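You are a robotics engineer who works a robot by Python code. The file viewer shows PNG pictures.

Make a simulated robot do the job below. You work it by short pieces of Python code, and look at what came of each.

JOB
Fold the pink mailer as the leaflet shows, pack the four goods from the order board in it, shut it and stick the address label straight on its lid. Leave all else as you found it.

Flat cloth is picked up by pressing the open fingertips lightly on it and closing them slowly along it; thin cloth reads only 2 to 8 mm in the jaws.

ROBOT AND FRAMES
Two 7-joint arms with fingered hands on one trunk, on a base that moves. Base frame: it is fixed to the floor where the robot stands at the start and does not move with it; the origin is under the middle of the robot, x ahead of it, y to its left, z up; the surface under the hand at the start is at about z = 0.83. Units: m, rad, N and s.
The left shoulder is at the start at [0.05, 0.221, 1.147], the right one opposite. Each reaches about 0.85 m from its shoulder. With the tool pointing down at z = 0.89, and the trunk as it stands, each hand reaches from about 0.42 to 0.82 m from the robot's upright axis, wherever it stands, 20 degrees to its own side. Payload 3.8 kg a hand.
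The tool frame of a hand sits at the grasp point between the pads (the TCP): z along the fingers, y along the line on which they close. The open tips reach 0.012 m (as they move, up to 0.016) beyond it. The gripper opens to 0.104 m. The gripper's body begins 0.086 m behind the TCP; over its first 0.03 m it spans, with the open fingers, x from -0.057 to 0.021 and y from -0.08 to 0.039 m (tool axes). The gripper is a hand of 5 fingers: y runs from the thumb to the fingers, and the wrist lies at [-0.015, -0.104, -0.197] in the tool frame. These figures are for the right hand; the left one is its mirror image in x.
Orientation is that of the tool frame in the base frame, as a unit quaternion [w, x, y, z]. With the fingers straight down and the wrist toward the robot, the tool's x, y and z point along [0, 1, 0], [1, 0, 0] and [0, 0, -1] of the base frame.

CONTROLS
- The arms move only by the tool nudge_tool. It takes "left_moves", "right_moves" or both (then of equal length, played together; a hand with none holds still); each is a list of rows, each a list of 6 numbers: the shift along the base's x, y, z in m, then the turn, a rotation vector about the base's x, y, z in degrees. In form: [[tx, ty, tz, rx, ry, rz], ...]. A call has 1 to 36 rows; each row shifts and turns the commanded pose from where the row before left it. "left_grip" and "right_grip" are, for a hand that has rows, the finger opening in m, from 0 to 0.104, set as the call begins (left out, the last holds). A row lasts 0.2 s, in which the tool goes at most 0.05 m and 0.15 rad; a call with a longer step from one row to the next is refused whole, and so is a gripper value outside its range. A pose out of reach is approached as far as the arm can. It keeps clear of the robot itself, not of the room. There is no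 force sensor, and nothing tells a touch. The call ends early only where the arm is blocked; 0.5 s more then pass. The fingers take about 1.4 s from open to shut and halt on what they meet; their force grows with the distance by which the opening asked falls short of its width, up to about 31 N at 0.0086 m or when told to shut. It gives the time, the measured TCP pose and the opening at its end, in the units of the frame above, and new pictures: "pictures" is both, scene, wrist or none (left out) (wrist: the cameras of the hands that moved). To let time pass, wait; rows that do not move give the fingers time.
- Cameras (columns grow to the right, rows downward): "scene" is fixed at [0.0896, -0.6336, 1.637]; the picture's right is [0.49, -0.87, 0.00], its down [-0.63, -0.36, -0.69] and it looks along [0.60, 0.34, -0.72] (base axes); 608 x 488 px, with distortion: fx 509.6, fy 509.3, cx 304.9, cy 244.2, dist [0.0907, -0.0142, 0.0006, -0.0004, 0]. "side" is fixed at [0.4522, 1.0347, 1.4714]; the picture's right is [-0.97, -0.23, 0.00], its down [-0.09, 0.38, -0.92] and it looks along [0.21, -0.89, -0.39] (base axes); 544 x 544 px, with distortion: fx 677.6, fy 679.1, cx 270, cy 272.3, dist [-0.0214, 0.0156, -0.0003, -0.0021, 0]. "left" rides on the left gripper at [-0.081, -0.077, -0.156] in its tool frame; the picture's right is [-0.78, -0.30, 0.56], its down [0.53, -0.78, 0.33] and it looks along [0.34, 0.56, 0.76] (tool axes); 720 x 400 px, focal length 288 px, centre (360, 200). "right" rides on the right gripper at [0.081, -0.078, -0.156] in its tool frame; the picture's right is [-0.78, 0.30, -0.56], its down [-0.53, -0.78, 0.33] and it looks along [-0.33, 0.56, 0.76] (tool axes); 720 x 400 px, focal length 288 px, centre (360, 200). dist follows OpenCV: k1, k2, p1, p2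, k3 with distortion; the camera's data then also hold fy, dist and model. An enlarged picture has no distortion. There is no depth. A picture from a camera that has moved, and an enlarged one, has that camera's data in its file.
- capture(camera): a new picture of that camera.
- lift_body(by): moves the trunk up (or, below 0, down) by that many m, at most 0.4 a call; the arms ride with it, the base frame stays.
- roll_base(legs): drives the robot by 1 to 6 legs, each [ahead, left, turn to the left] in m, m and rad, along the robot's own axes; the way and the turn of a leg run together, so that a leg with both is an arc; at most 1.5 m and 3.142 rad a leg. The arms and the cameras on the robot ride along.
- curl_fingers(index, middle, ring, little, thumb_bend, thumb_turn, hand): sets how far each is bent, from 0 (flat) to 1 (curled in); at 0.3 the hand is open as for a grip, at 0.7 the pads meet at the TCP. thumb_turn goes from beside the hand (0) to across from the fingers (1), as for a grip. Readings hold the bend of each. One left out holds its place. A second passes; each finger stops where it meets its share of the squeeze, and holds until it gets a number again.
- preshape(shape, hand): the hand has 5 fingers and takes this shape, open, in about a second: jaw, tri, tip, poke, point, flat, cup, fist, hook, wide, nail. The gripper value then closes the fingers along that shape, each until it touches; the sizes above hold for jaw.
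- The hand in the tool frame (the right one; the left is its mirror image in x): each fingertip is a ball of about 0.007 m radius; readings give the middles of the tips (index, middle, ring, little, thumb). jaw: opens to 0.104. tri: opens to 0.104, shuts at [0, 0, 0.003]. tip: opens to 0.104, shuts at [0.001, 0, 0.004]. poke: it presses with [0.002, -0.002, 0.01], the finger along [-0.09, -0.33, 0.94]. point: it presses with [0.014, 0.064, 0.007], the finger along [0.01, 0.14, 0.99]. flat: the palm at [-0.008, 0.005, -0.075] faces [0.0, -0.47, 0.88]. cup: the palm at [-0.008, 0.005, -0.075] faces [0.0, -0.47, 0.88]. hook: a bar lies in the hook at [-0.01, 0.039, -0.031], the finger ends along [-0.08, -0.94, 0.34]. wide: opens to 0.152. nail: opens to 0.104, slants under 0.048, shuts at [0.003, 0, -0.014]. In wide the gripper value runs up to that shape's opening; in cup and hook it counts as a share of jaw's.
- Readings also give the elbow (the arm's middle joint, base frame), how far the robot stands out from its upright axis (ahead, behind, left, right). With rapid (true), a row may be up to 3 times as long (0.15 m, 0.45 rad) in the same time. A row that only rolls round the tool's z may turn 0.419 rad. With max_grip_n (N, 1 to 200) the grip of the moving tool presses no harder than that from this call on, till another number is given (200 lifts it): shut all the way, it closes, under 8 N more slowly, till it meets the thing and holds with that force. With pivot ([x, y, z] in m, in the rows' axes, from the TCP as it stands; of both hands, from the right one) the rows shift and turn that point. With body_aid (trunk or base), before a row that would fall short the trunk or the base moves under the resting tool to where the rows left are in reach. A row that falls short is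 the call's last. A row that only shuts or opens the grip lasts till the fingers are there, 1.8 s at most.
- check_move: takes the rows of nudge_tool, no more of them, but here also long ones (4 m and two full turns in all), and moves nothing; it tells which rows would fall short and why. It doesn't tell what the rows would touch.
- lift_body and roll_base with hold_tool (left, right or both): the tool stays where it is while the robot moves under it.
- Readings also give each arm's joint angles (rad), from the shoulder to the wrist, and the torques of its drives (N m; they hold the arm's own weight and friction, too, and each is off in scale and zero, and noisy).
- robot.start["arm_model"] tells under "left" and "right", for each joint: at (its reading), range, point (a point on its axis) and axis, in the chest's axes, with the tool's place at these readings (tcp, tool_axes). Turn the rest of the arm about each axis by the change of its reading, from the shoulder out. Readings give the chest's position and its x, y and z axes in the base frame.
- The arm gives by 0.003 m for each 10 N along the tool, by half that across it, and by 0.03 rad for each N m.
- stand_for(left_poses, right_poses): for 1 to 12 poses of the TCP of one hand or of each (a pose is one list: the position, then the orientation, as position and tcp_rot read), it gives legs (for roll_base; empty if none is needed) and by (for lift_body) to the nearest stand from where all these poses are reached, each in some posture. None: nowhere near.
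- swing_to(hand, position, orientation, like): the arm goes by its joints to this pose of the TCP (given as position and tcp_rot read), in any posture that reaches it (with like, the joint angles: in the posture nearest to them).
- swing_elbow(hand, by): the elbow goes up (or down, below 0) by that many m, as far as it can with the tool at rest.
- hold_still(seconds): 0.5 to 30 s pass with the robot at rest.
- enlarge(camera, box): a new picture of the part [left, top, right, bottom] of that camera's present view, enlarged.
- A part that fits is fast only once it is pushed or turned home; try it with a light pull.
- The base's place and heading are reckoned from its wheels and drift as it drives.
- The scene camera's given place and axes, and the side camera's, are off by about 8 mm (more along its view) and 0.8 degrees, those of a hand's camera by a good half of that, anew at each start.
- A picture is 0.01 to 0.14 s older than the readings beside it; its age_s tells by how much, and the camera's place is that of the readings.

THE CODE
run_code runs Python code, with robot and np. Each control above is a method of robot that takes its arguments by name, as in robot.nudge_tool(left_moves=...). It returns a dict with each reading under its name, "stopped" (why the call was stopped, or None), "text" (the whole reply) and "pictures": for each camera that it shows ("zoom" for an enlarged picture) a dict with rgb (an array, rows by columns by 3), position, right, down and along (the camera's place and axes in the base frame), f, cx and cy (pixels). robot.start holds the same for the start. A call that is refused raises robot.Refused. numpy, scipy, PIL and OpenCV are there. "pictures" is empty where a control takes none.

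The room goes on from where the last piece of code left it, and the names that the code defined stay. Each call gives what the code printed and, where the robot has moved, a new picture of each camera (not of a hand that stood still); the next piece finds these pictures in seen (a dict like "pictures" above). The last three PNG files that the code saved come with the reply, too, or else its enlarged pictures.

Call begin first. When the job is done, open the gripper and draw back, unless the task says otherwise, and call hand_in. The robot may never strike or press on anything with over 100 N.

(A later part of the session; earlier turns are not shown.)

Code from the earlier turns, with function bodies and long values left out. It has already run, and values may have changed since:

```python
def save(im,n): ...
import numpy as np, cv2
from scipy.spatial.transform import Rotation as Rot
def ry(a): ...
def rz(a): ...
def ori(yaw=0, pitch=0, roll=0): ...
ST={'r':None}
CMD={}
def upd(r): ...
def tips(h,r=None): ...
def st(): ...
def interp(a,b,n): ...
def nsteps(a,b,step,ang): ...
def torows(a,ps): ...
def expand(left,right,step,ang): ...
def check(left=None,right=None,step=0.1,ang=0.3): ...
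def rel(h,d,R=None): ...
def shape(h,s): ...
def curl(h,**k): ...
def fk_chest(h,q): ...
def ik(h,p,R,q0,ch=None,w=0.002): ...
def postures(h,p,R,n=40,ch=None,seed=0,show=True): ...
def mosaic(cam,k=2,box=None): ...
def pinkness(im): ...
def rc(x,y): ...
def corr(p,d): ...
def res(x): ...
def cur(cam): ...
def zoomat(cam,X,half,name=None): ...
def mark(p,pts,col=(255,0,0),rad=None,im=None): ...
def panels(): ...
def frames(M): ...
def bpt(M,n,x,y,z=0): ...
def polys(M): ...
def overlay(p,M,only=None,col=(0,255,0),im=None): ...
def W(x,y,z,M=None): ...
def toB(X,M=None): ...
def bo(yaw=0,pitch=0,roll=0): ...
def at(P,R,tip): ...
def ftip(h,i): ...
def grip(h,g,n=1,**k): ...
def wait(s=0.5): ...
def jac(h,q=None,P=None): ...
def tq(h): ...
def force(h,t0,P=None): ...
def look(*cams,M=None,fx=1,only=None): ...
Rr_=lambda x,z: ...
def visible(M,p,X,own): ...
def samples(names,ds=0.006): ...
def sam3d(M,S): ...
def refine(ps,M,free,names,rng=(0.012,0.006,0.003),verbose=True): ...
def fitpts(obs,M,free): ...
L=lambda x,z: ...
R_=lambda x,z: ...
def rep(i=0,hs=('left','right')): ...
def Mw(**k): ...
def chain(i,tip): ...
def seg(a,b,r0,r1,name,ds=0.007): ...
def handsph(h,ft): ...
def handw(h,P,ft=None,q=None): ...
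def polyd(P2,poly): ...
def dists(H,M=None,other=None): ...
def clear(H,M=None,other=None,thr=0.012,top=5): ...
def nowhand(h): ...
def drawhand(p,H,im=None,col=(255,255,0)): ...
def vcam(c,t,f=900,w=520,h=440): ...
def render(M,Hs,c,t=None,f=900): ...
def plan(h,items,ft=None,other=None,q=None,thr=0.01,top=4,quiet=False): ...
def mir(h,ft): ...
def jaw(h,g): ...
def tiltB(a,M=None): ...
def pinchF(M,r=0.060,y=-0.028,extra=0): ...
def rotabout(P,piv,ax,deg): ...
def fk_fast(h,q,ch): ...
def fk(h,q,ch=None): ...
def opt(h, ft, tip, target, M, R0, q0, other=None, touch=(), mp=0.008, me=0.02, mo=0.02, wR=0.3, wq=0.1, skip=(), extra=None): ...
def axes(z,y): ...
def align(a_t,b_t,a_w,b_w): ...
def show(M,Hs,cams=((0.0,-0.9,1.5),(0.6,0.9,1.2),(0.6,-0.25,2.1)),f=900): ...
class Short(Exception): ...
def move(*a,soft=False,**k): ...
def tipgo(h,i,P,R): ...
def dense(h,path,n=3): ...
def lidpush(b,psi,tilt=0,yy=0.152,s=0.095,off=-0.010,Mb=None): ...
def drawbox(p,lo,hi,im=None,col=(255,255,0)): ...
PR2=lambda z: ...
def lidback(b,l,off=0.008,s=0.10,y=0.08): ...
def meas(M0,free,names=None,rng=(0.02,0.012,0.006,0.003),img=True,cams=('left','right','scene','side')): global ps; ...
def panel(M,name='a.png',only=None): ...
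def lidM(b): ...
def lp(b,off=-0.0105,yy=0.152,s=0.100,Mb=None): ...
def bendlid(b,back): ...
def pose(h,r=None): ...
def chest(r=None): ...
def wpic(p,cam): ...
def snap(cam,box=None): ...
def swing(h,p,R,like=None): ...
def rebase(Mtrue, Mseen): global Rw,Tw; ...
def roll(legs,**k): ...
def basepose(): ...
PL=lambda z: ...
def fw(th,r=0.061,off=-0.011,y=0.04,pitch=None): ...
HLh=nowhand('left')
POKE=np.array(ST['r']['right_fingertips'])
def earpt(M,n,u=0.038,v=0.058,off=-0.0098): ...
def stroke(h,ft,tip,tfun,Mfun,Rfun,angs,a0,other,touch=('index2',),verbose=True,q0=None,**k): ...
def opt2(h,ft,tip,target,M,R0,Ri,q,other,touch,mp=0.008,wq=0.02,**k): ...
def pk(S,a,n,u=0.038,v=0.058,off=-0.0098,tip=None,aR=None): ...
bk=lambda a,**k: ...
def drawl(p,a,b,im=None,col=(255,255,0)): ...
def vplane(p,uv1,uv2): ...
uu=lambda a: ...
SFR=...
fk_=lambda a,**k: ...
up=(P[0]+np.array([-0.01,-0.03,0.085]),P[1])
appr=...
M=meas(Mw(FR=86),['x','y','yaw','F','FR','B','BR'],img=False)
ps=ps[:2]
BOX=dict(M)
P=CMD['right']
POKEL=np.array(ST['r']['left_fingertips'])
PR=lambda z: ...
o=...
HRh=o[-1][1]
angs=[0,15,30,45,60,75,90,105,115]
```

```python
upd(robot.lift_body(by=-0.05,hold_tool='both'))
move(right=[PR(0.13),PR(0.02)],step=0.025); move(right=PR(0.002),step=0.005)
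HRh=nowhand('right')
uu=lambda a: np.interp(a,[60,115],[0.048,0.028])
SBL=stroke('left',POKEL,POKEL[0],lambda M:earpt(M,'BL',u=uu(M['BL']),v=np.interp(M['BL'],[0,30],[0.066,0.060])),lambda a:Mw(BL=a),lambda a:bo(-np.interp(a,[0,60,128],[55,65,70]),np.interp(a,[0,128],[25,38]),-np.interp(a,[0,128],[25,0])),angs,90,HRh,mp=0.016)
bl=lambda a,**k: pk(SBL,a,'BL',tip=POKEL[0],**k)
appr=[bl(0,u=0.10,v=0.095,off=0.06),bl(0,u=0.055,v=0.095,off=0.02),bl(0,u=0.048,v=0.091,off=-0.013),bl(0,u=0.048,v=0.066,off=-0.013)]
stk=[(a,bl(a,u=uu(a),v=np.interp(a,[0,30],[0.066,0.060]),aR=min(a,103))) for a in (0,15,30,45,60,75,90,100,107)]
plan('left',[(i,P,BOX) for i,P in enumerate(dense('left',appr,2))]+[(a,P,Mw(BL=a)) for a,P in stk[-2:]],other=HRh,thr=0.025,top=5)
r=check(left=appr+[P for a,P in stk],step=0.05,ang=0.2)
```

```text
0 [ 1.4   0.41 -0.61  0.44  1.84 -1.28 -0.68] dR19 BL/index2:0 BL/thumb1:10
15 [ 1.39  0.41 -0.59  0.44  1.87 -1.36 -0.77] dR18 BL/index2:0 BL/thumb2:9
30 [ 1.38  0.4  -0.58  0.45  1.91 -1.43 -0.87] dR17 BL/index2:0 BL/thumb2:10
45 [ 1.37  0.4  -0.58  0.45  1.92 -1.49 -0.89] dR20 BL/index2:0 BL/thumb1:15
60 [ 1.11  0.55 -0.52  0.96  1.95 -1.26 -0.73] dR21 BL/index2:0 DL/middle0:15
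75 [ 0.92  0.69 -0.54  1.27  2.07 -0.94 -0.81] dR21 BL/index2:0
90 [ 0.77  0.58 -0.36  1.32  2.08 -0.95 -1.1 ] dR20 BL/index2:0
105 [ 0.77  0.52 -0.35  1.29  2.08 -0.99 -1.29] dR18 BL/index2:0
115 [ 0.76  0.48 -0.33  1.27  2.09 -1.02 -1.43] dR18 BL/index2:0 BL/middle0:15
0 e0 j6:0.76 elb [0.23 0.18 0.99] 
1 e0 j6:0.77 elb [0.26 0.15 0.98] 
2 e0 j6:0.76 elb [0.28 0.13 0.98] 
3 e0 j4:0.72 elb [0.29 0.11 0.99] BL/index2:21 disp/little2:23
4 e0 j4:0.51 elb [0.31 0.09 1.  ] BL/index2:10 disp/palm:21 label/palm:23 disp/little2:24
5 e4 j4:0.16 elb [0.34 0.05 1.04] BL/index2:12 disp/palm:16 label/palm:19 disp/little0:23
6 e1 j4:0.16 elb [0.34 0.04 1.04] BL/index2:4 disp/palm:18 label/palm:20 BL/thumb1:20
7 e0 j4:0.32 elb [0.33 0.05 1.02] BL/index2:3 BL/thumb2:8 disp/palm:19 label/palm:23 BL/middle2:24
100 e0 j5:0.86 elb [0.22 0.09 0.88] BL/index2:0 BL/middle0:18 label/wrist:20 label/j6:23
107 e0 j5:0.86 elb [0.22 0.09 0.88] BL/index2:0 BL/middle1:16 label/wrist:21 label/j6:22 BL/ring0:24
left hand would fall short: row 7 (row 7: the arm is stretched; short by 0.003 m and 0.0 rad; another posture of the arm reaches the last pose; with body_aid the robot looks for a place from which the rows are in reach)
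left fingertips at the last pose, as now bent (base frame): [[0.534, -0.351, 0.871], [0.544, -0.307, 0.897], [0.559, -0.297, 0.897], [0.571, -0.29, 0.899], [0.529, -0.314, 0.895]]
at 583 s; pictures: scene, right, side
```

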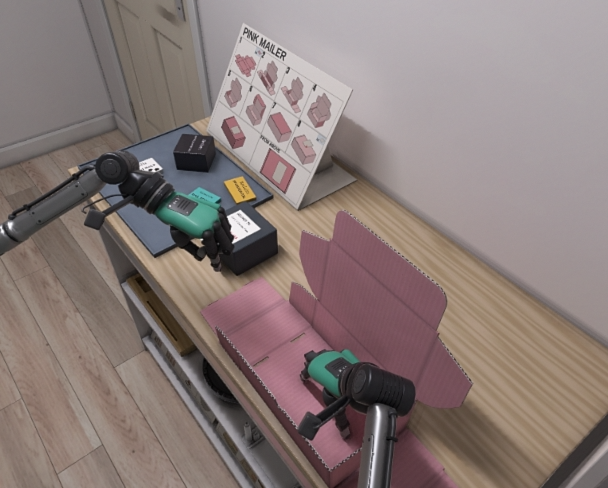

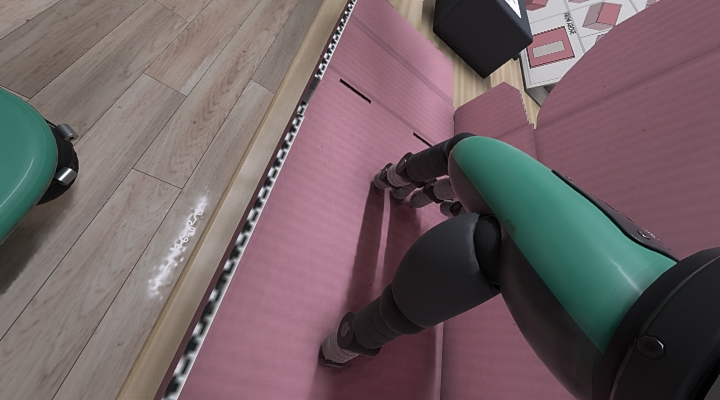

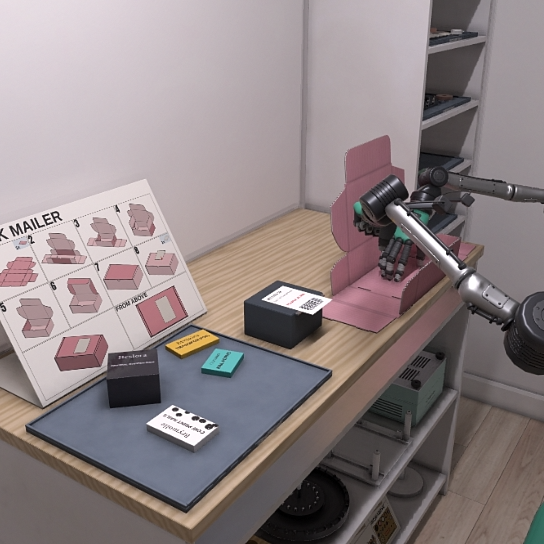

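```python
def turn(P,tip,R): return at(P[0]+P[1]@tip,R@P[1],tip)
appr=[turn(P,POKEL[0],rz(5)) for P in appr]
stk=[(a,turn(P,POKEL[0],rz(np.interp(a,[45,75],[4,0])))) for a,P in stk]
plan('left',[(i,P,BOX) for i,P in enumerate(appr[2:])]+[(a,P,Mw(BL=a)) for a,P in stk[:4]],other=HRh,thr=0.02,top=5)
r=check(left=appr+[P for a,P in stk],step=0.05,ang=0.2)
assert 'fall short' not in r['text']
move(left=appr[:2],step=0.025); move(left=appr[2:],step=0.008)
move(left=[P for a,P in stk],step=0.008,ang=0.08); wait(30); wait(30)
M1=meas(Mw(BL=107),['x','y','yaw','B','BL'],img=False)
move(left=[bl(a,u=0.029,v=0.06,aR=min(a,103)) for a in (95,82,68)],step=0.012); wait()
M=meas(Mw(BL=86),['x','y','yaw','B','BL'],img=False); ps=ps[:2]; panel(M)
```

```text
0 e0 j4:0.55 elb [0.31 0.09 1.  ] BL/index2:12 disp/palm:16 label/palm:18
1 e0 j4:0.66 elb [0.31 0.09 0.99] BL/index2:3 BL/thumb2:8 disp/palm:19
0 e0 j4:0.65 elb [0.31 0.09 0.99] BL/index2:0 BL/thumb1:10 disp/palm:20
15 e0 j4:0.66 elb [0.3  0.09 0.98] BL/index2:0 BL/thumb2:9 disp/palm:19
30 e0 j4:0.66 elb [0.3  0.09 0.98] BL/index2:0 BL/thumb2:9 disp/palm:19
45 e0 j6:0.63 elb [0.3  0.08 0.98] BL/index2:0 BL/thumb1:14
every row is in reach
left fingertips at the last pose, as now bent (base frame): [[0.533, -0.35, 0.871], [0.543, -0.307, 0.897], [0.559, -0.297, 0.897], [0.57, -0.29, 0.899], [0.529, -0.313, 0.895]]
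{'x': 0.595, 'y': -0.2577, 'yaw': -1.9, 'B': 80.0, 'BL': 107.0} n 870 med 0.95
{'x': 0.5954, 'y': -0.2568, 'yaw': -2.0, 'B': 80.4, 'BL': 86.1} n 870 med 0.94
at 655 s; pictures: scene, right, left, side, a.png
```

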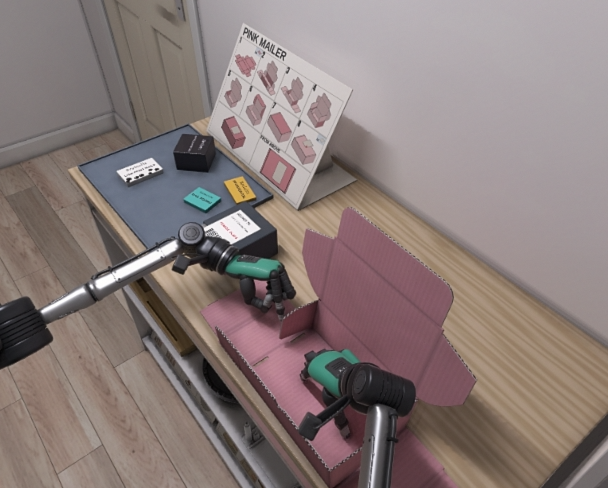

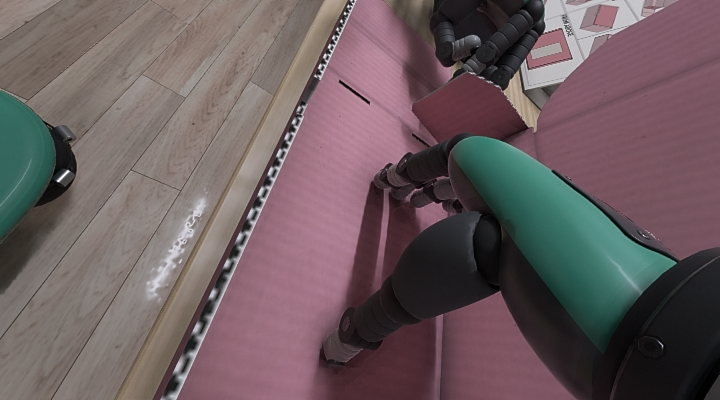

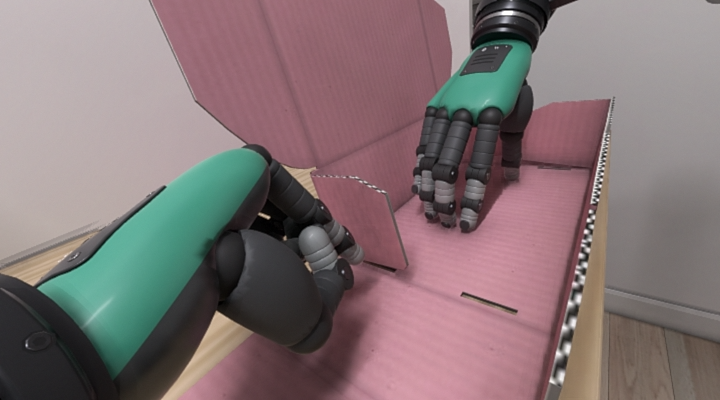

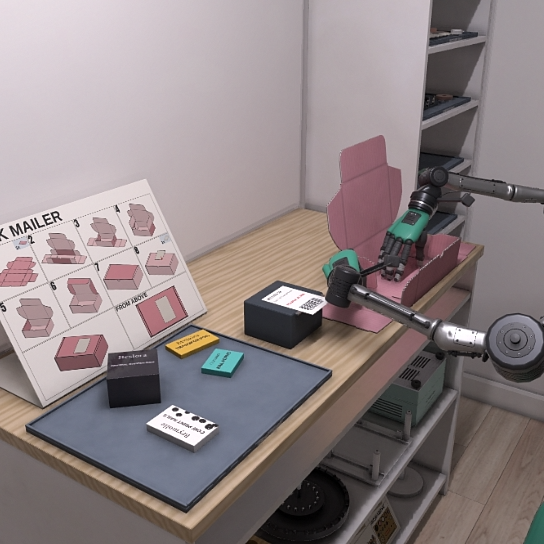

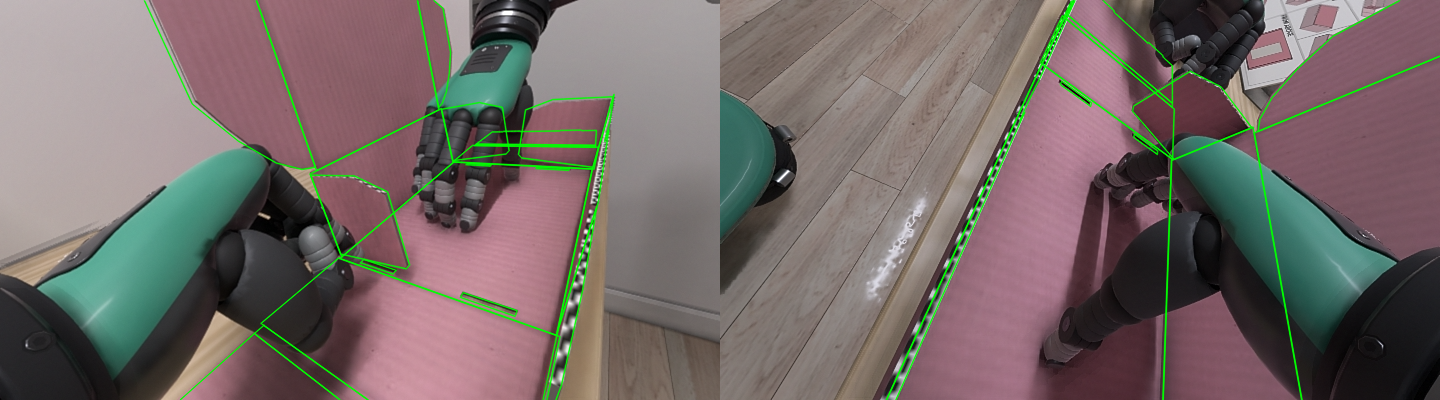

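```python
BOX=dict(M)
uu=lambda a: np.interp(a,[50,115],[0.052,0.026])
SFL=stroke('left',POKEL,POKEL[0],lambda M:earpt(M,'FL',u=uu(M['FL']),v=0.06),lambda a:Mw(FL=a),lambda a:bo(-np.interp(a,[0,60,128],[20,50,55]),np.interp(a,[0,60,128],[40,35,30])),[0,15,30,45,60,75,90,100,110],60,HRh,mp=0.012)
fl=lambda a,**k: pk(SFL,a,'FL',tip=POKEL[0],**{'v':0.06,**k})
P=CMD['left']
appr=[(P[0]+np.array([-0.005,0.015,0.012]),P[1]),(P[0]+np.array([-0.01,0.025,0.095]),P[1]),fl(0,u=0.125,v=0.07,off=0.0,aR=25),fl(0,u=0.10,off=-0.035,aR=10),fl(0,u=0.052,off=-0.03)]
plan('left',[(i,P,BOX) for i,P in enumerate(dense('left',appr,2))],other=HRh,thr=0.025,top=5)
r=check(left=appr+[fl(a,u=uu(a)) for a in (0,30,60,90,108)],step=0.05,ang=0.2)
```

```text
0 [-0.11  0.39  0.12  2.32  0.89 -0.5  -0.45] dR11 FL/index2:0
15 [-0.02  0.57  0.09  2.21  1.13 -0.48 -0.5 ] dR11 FL/index2:0
30 [ 0.1   0.78 -0.    2.08  1.53 -0.44 -0.71] dR11 FL/index2:0
45 [ 0.26  0.77 -0.07  1.94  1.77 -0.6  -0.91] dR11 FL/index2:0
60 [ 0.41  0.7  -0.13  1.77  1.9  -0.78 -1.05] dR13 FL/index2:0
75 [ 0.48  0.67 -0.18  1.7   1.91 -0.82 -1.03] dR15 FL/index2:0
90 [ 0.56  0.65 -0.25  1.63  1.9  -0.87 -0.97] dR16 FL/index2:0
100 [ 0.61  0.64 -0.29  1.6   1.89 -0.89 -0.92] dR17 FL/index2:0 BL/middle0:15 BL/ring1:16
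110 [ 0.51  0.6  -0.25  1.66  1.89 -0.79 -0.97] dR21 FL/index2:0 BL/ring0:11 FL/thumb2:13 BL/middle0:14
0 e0 j5:0.87 elb [0.25 0.12 0.93] label/j6:9 label/wrist:9 disp/palm:20 disp/wrist:23 BL/index2:24
1 e0 j5:0.86 elb [0.24 0.13 0.93] label/wrist:12 label/j6:15 disp/palm:21 label/palm:25
2 e0 j5:0.87 elb [0.25 0.14 0.94] 
3 e0 j6:0.85 elb [0.25 0.15 0.96] 
4 e0 j4:0.65 elb [0.15 0.2  0.94] 
5 e0 j4:0.23 elb [0.05 0.17 0.88] 
6 e0 j4:0.14 elb [0.03 0.15 0.86] 
7 e0 j4:0.07 elb [-0.    0.12  0.85] 
8 e0 j4:0.10 elb [-0.01  0.11  0.84] FL/index2:24
9 e0 j4:0.14 elb [-0.02  0.1   0.84] FL/index2:20
every row is in reach
left fingertips at the last pose, as now bent (base frame): [[0.494, -0.333, 0.867], [0.501, -0.29, 0.894], [0.515, -0.279, 0.894], [0.526, -0.27, 0.895], [0.487, -0.298, 0.894]]
at 655 s; pictures: scene, side
```

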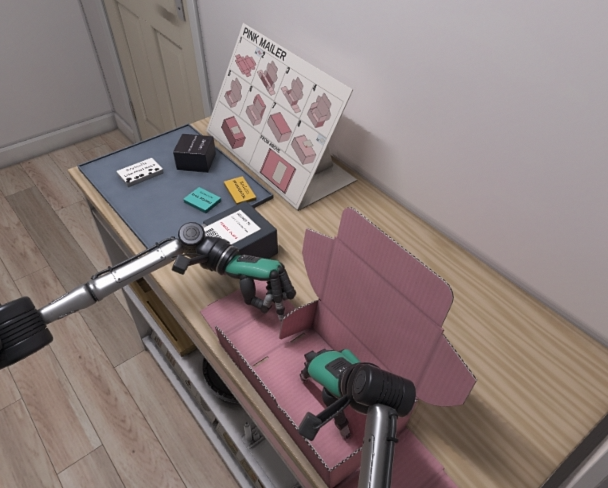

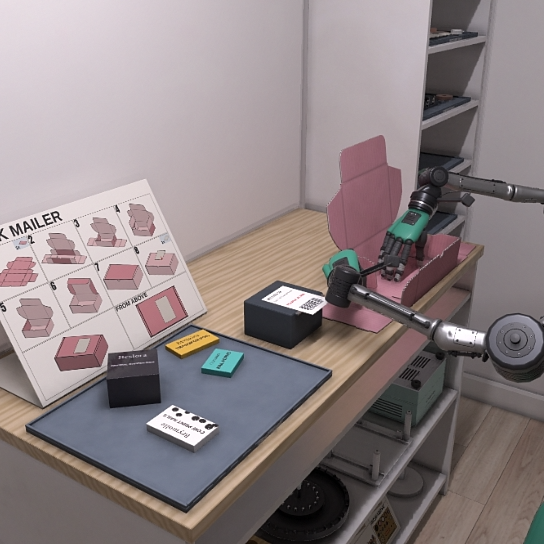

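```python
print(clear(nowhand('left'),BOX,None,0.03))
appr[0]=(P[0]+np.array([-0.008,0.002,0.025]),P[1]); appr[1]=(P[0]+np.array([-0.015,0.015,0.095]),P[1])
move(left=appr,step=0.02)
move(left=[fl(a,u=uu(a),aR=min(a,103)) for a in (0,15,30,45,60,75,90,100,108)],step=0.008,ang=0.08); wait(30); wait(30)
M1=meas(Mw(FL=107),['x','y','yaw','F','FL'],img=False)
move(left=[fl(a,u=0.028,aR=min(a,103)) for a in (96,82,65)],step=0.012); wait()
P=CMD['left']; move(left=[(P[0]+np.array([0,0.015,0.02]),P[1]),(P[0]+np.array([0,0.03,0.11]),P[1]),((0.57,-0.01,0.99),bo(-65,15))],step=0.02); wait()
M=meas(Mw(FL=86),['x','y','yaw','F','FL','FR','B','L','BL','BR'])
```

```text
label/j6:4 label/wrist:6 BL/index2:18 disp/wrist:20 disp/palm:21
{'x': 0.5954, 'y': -0.2574, 'yaw': -1.9, 'F': 83.8, 'FL': 105.8} n 838 med 1.03
{'x': 0.5954, 'y': -0.2571, 'yaw': -2.0, 'F': 83.5, 'FL': 83.5, 'FR': 97.9, 'B': 81.3, 'L': -0.1, 'BL': 85.4, 'BR': 82.3} n 1130 med 0.93
at 741 s; pictures: scene, right, left, side, a.png
```

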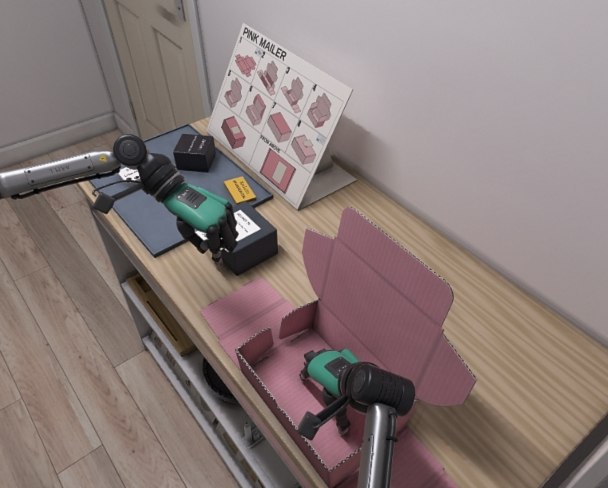

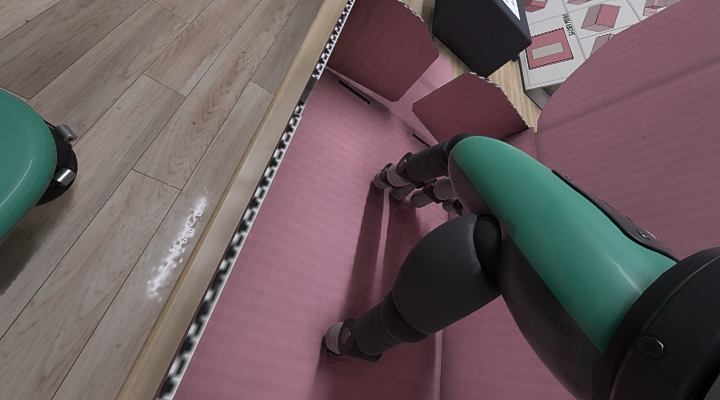

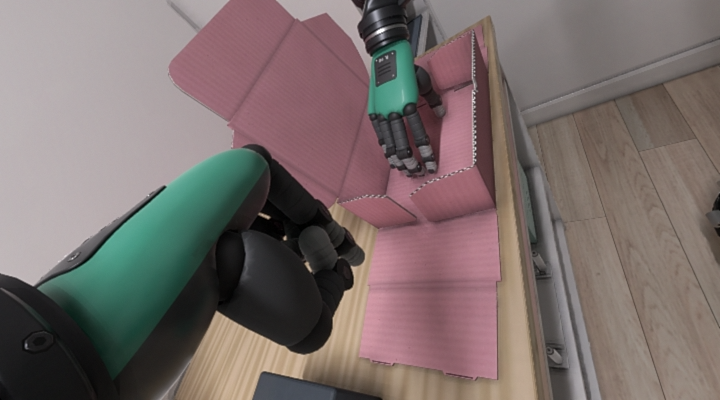

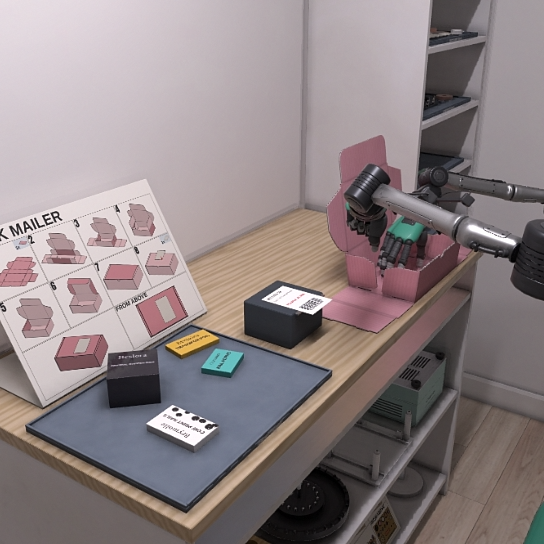

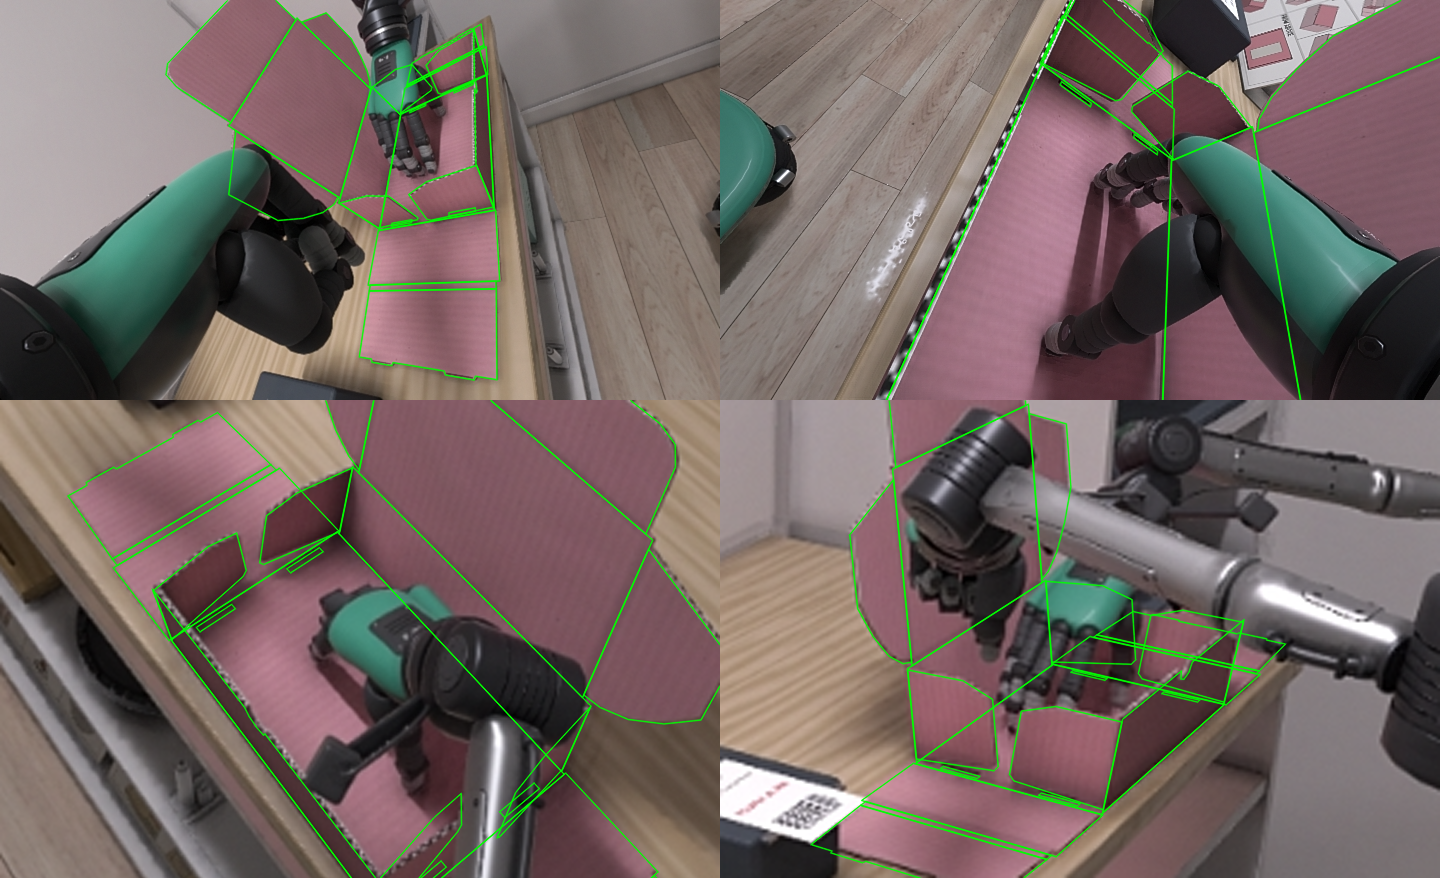

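```python
BOX=dict(M,FR=87,BR=88,F=84,L=0.5,B=80.8)
move(right=[PR(0.02)],step=0.008); grip('right',0.104); wait()
ftR=np.array(ST['r']['right_fingertips'])
def pull(x,z=0.017,dy=0):
    R=ori(86.5,0,10); return at(W(x,-0.06+dy,z),R,ftR[4])
plan('right',[(x,pull(x),BOX) for x in (-0.05,-0.066,-0.069)],thr=0.015,top=8)
print((toB(pull(-0.069)[0]+ftR@pull(-0.069)[1].T)*1000).round())
```

```text
-0.05 e0 j6:0.58 elb [ 0.32 -0.55  0.99] base/middle2:5 base/ring2:8 table/middle2:8 base/thumb2:9 table/ring2:10 base/index2:10 table/thumb2:11 table/index2:13
-0.066 e0 j6:0.59 elb [ 0.32 -0.56  0.98] F/index2:4 base/middle2:5 F/thumb2:6 base/ring2:8 table/middle2:8 base/thumb2:9 table/ring2:10 base/index2:10
-0.069 e0 j6:0.59 elb [ 0.32 -0.56  0.98] F/index2:1 F/thumb2:3 base/middle2:5 base/ring2:8 table/middle2:8 base/thumb2:9 table/ring2:10 base/index2:10
[[-72.  57.  17.]
 [-55.  57.  12.]
 [-38.  59.  15.]
 [-19.  54.  30.]
 [-69. -60.  17.]]
at 745 s; pictures: scene, right, side
```

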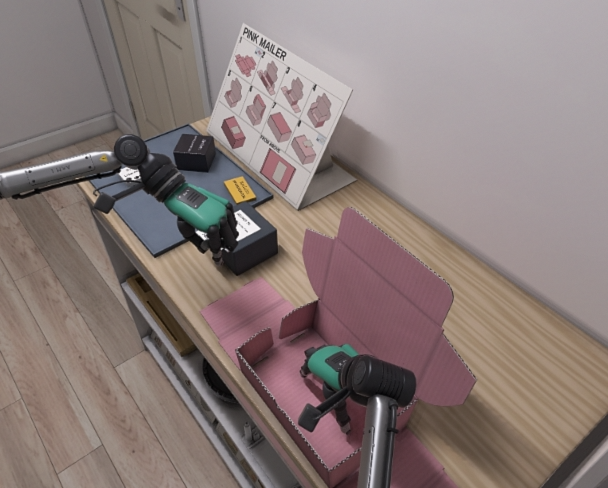

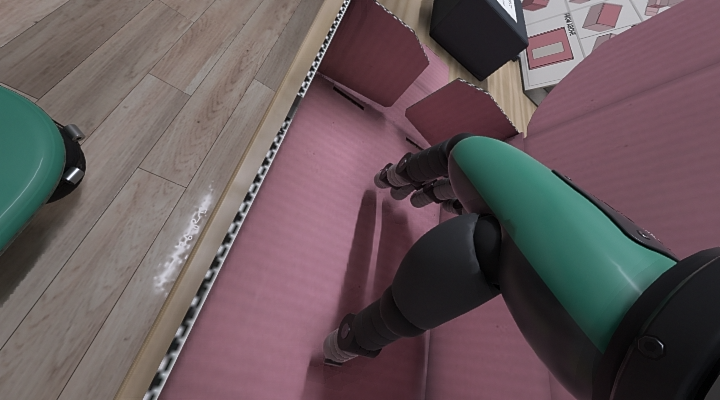

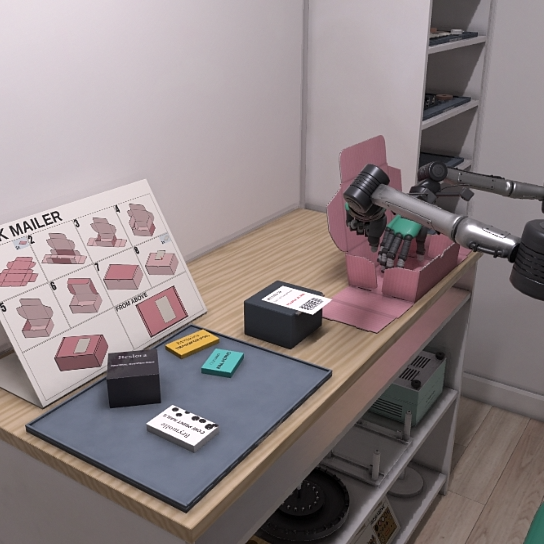

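```python
move(right=pull(-0.05),step=0.012); move(right=[pull(-0.068),pull(-0.110)],step=0.005)
move(right=pull(-0.085),step=0.01); wait()
BOX['x']-=0.039; BOX['yaw']=-1.2
BOX=meas(BOX,['x','y','yaw','F','B'],img=False); ps=ps[:2]; panel(BOX)
```

```text
{'x': 0.5592, 'y': -0.2557, 'yaw': -0.8, 'F': 83.4, 'B': 81.1} n 974 med 0.97
at 754 s; pictures: scene, right, side, a.png
```

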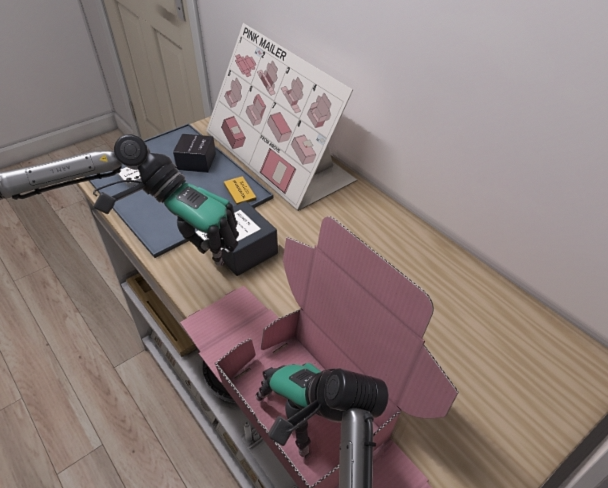

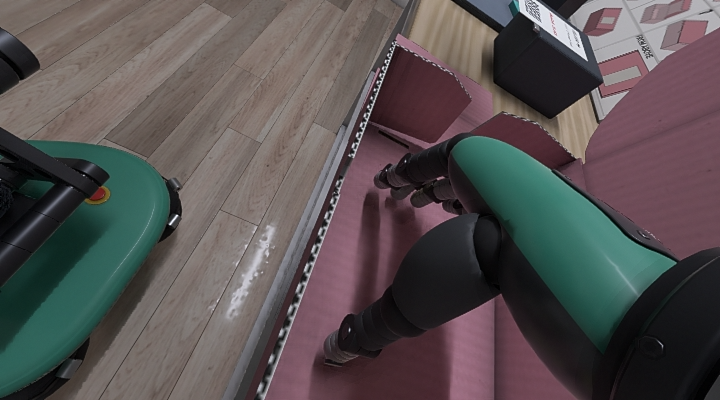

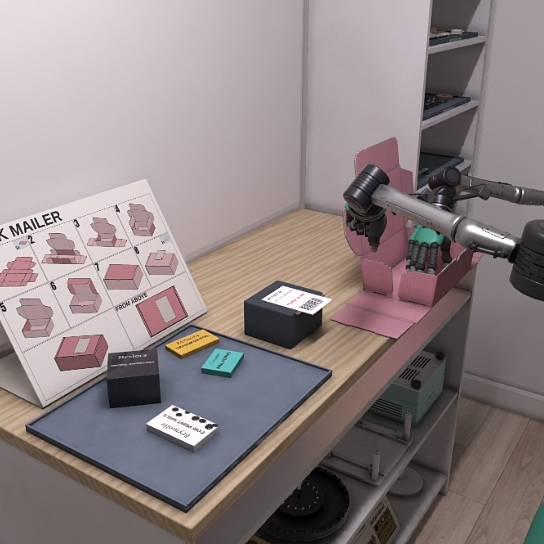

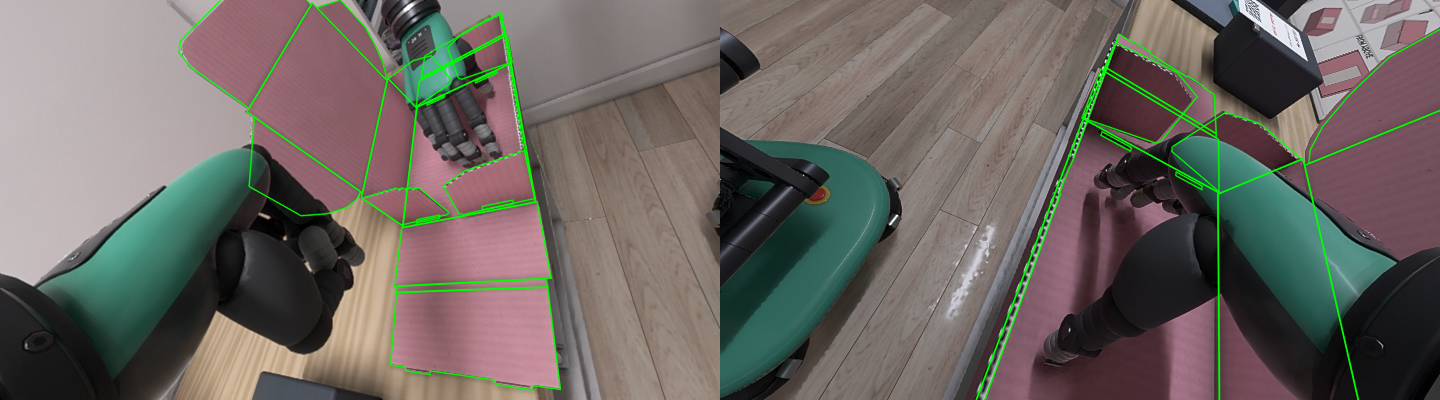

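```python
PR=lambda z:(W(-0.002,0.0,z),bo(82))
move(right=PR(0.02),step=0.015); move(right=PR(-0.001),step=0.005); HRh=nowhand('right')
def sideM(s,a,**k): return Mw(**{'S'+s:a,'P'+s:min(a*0.15,4),'I'+s:min(a*0.15,4),**k})
def sidept(M,s,x=-0.066,y=0.240,off=-0.0105): return bpt(M,'I'+s,x,y*(1 if s=='L' else -1),off)
angs=[0,15,30,45,60,75,88]
SSL=stroke('left',POKEL,POKEL[0],lambda M:sidept(M,'L'),lambda a:sideM('L',a),lambda a:bo(-np.interp(a,[0,90],[5,25]),np.interp(a,[0,90],[100,75]),np.interp(a,[0,90],[0,0])),angs,45,HRh,mp=0.007,q0=np.array([0.3,0.4,-0.3,1.8,0.0,0.8,0.3]))
def rint(S,a):
    ks=sorted(S); a=min(max(a,ks[0]),ks[-1]); i=min(max(np.searchsorted(ks,a),1),len(ks)-1); t=(a-ks[i-1])/(ks[i]-ks[i-1])
    R1,R2=S[ks[i-1]][0][1],S[ks[i]][0][1]; return Rot.from_rotvec(Rot.from_matrix(R2@R1.T).as_rotvec()*t).as_matrix()@R1
sl=lambda a,**k: at(sidept(sideM('L',a),'L',**k),rint(SSL,a),POKEL[0])
appr=[((0.52,0.0,0.95),bo(-40,45)),at(W(-0.10,0.24,0.04),bo(-15,75),POKEL[0]),sl(0,x=-0.105,off=-0.02),sl(0,off=-0.018)]
plan('left',[(i,P,BOX) for i,P in enumerate(dense('left',appr,2))],other=HRh,thr=0.025,top=5)
r=check(left=appr+[sl(a) for a in angs],step=0.05,ang=0.2)
```

```text
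0 [ 0.02  0.16 -0.01  1.42  0.09  1.26  0.11] dR6 table/index2:-3 IL/index2:-0
15 [-0.05  0.23  0.    1.61  0.1   1.08  0.19] dR6 IL/index2:-0
30 [-0.11  0.3   0.01  1.79  0.12  0.9   0.25] dR6 IL/index2:-0
45 [-0.15  0.37  0.    1.95  0.13  0.72  0.3 ] dR6 IL/index2:1
60 [-0.18  0.43 -0.    2.09  0.13  0.51  0.34] dR4 IL/index2:1
75 [-0.17  0.47 -0.03  2.22  0.13  0.3   0.34] dR2 IL/index2:1
88 [-0.14  0.5  -0.08  2.28  0.13  0.15  0.34] dR0 IL/index2:1
0 e0 j4:0.70 elb [0.13 0.25 1.1 ] 
1 e0 j4:0.45 elb [0.06 0.26 1.08] 
2 e0 j3:0.03 elb [0.03 0.25 1.05] 
3 e0 j3:0.03 elb [0.13 0.25 1.06] 
4 e0 j6:0.15 elb [0.2  0.21 1.01] IL/index2:20
5 e0 j6:0.03 elb [0.18 0.17 0.93] 
6 e0 j6:0.06 elb [0.19 0.17 0.92] IL/index2:13 table/index2:16
7 e0 j6:0.09 elb [0.2  0.16 0.92] table/index2:-3 IL/index2:8 table/thumb2:18 IL/middle1:22 PL/index2:25
every row is in reach
left fingertips at the last pose, as now bent (base frame): [[0.423, -0.283, 0.949], [0.396, -0.24, 0.957], [0.401, -0.222, 0.956], [0.405, -0.209, 0.957], [0.39, -0.255, 0.957]]
at 761 s; pictures: scene, right, side
```

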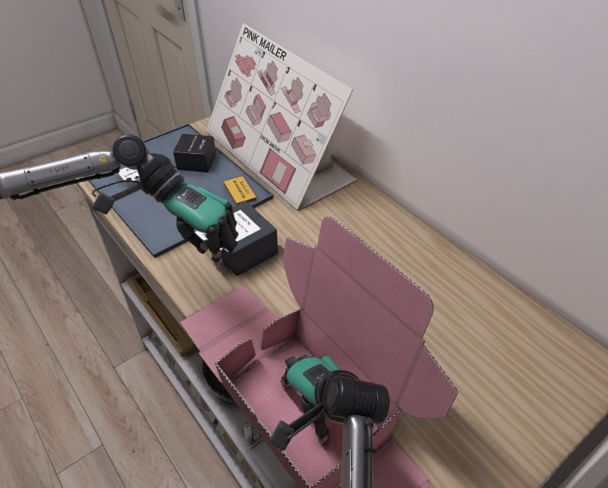

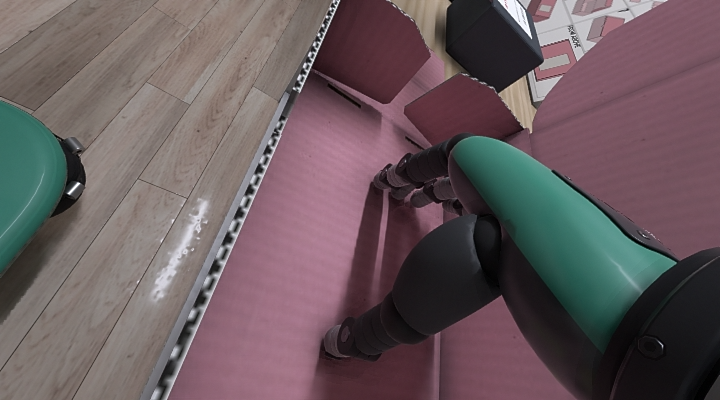

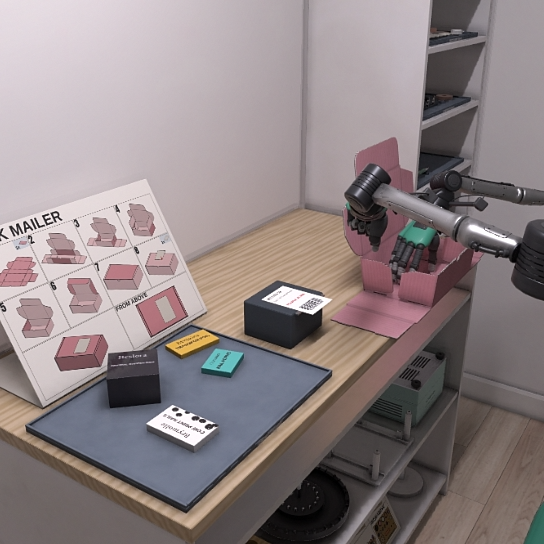

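```python
xs=lambda a: np.interp(a,[8,20],[-0.0695,-0.062])
appr[3]=sl(0,x=-0.0695,off=-0.018)
move(left=appr[:3],step=0.025); st(); move(left=appr[3],step=0.008)
z0=zoomat('left',tips('left')[0],150); save(overlay(z0,BOX),'b.png')
move(left=[sl(a,x=xs(a)) for a in (0,8,14,20,30,45)],step=0.008)
M=meas(sideM('L',45),['x','y','yaw','SL','IL'],img=False); ps=[ps[1],ps[0]]; panel(M)
```

```text
left p [ 0.4535 -0.0112  0.8103] err [-2.4  0.3 -1.1] [ 0.1 -0.2 -0.2] gap 0.0 q [0.937, 0.89, -1.895, 1.491, 1.415, 2.012, -0.597] elb [0.19 0.17 0.93]
right p [ 0.5585 -0.2572  0.8434] err [ 1.3 -1.5 11.4] [ 1.2 -0.9 -0.1] gap 0.093 q [1.312, 0.431, -1.035, 1.403, 1.466, -1.241, -0.644] elb [ 0.31 -0.58  0.98]
t 767.9 chest [ 0.019 -0.259  1.099] base [-0.0967, -0.2378, -0.356]
{'x': 0.5594, 'y': -0.255, 'yaw': -0.6, 'SL': 43.5, 'IL': 7.0} n 837 med 0.96
at 778 s; pictures: scene, left, side, b.png, a.png
```

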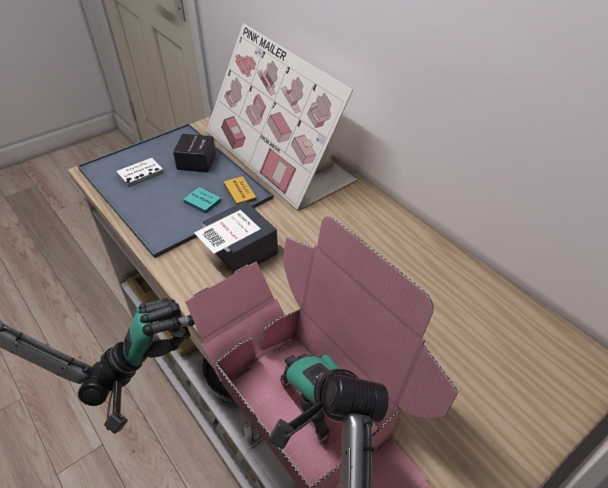

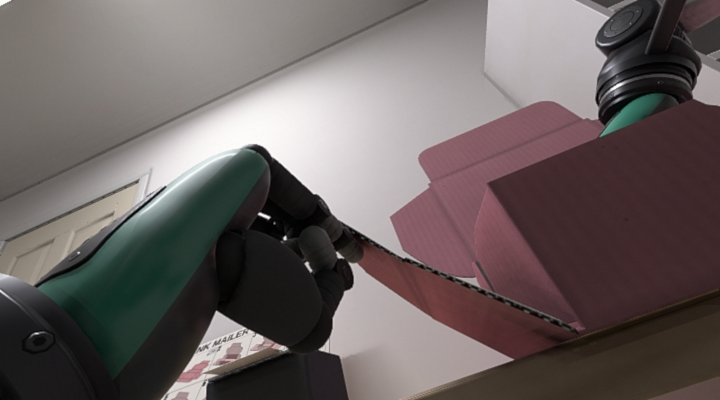

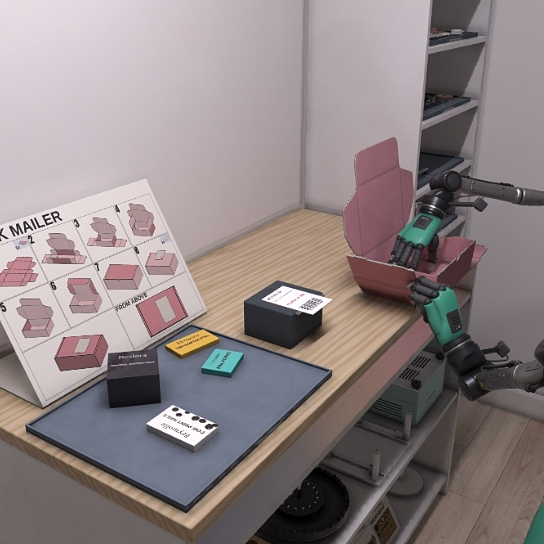

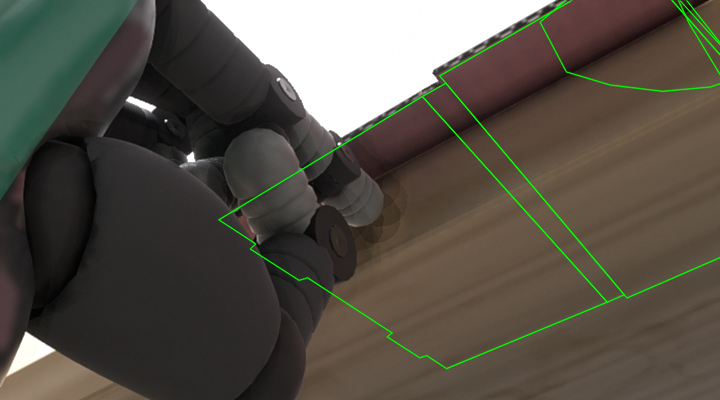

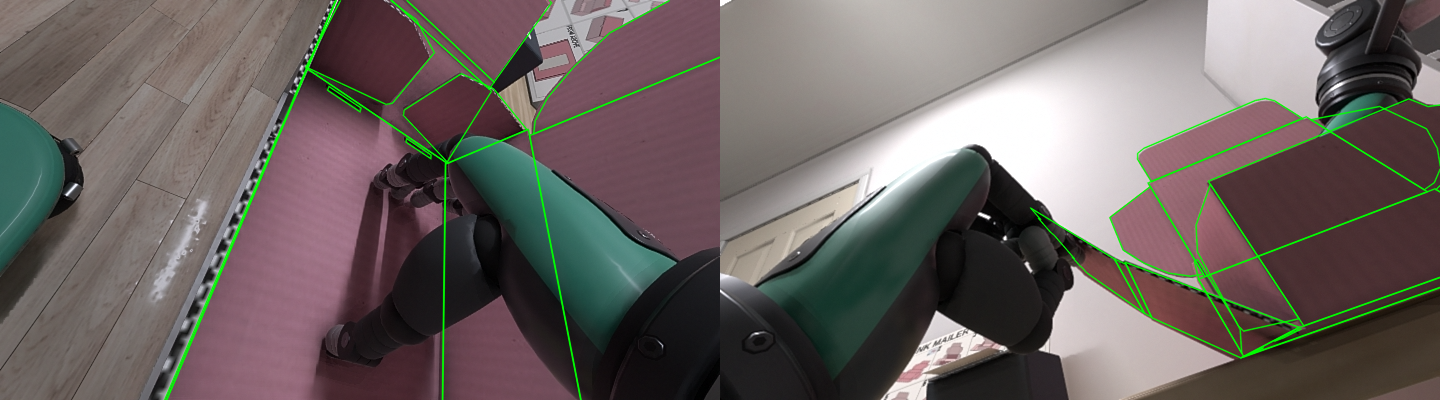

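```python
move(left=[sl(a,x=-0.062) for a in (60,72,82,90)],step=0.008); wait(30)
M=meas(dict(sideM('L',88),FL=89,BL=89),['x','y','yaw','SL','IL','F','B'])
```

```text
{'x': 0.5586, 'y': -0.2555, 'yaw': -0.6, 'SL': 87.3, 'IL': 6.9, 'F': 83.4, 'B': 80.6} n 656 med 0.86
at 816 s; pictures: scene, left, side, a.png
```

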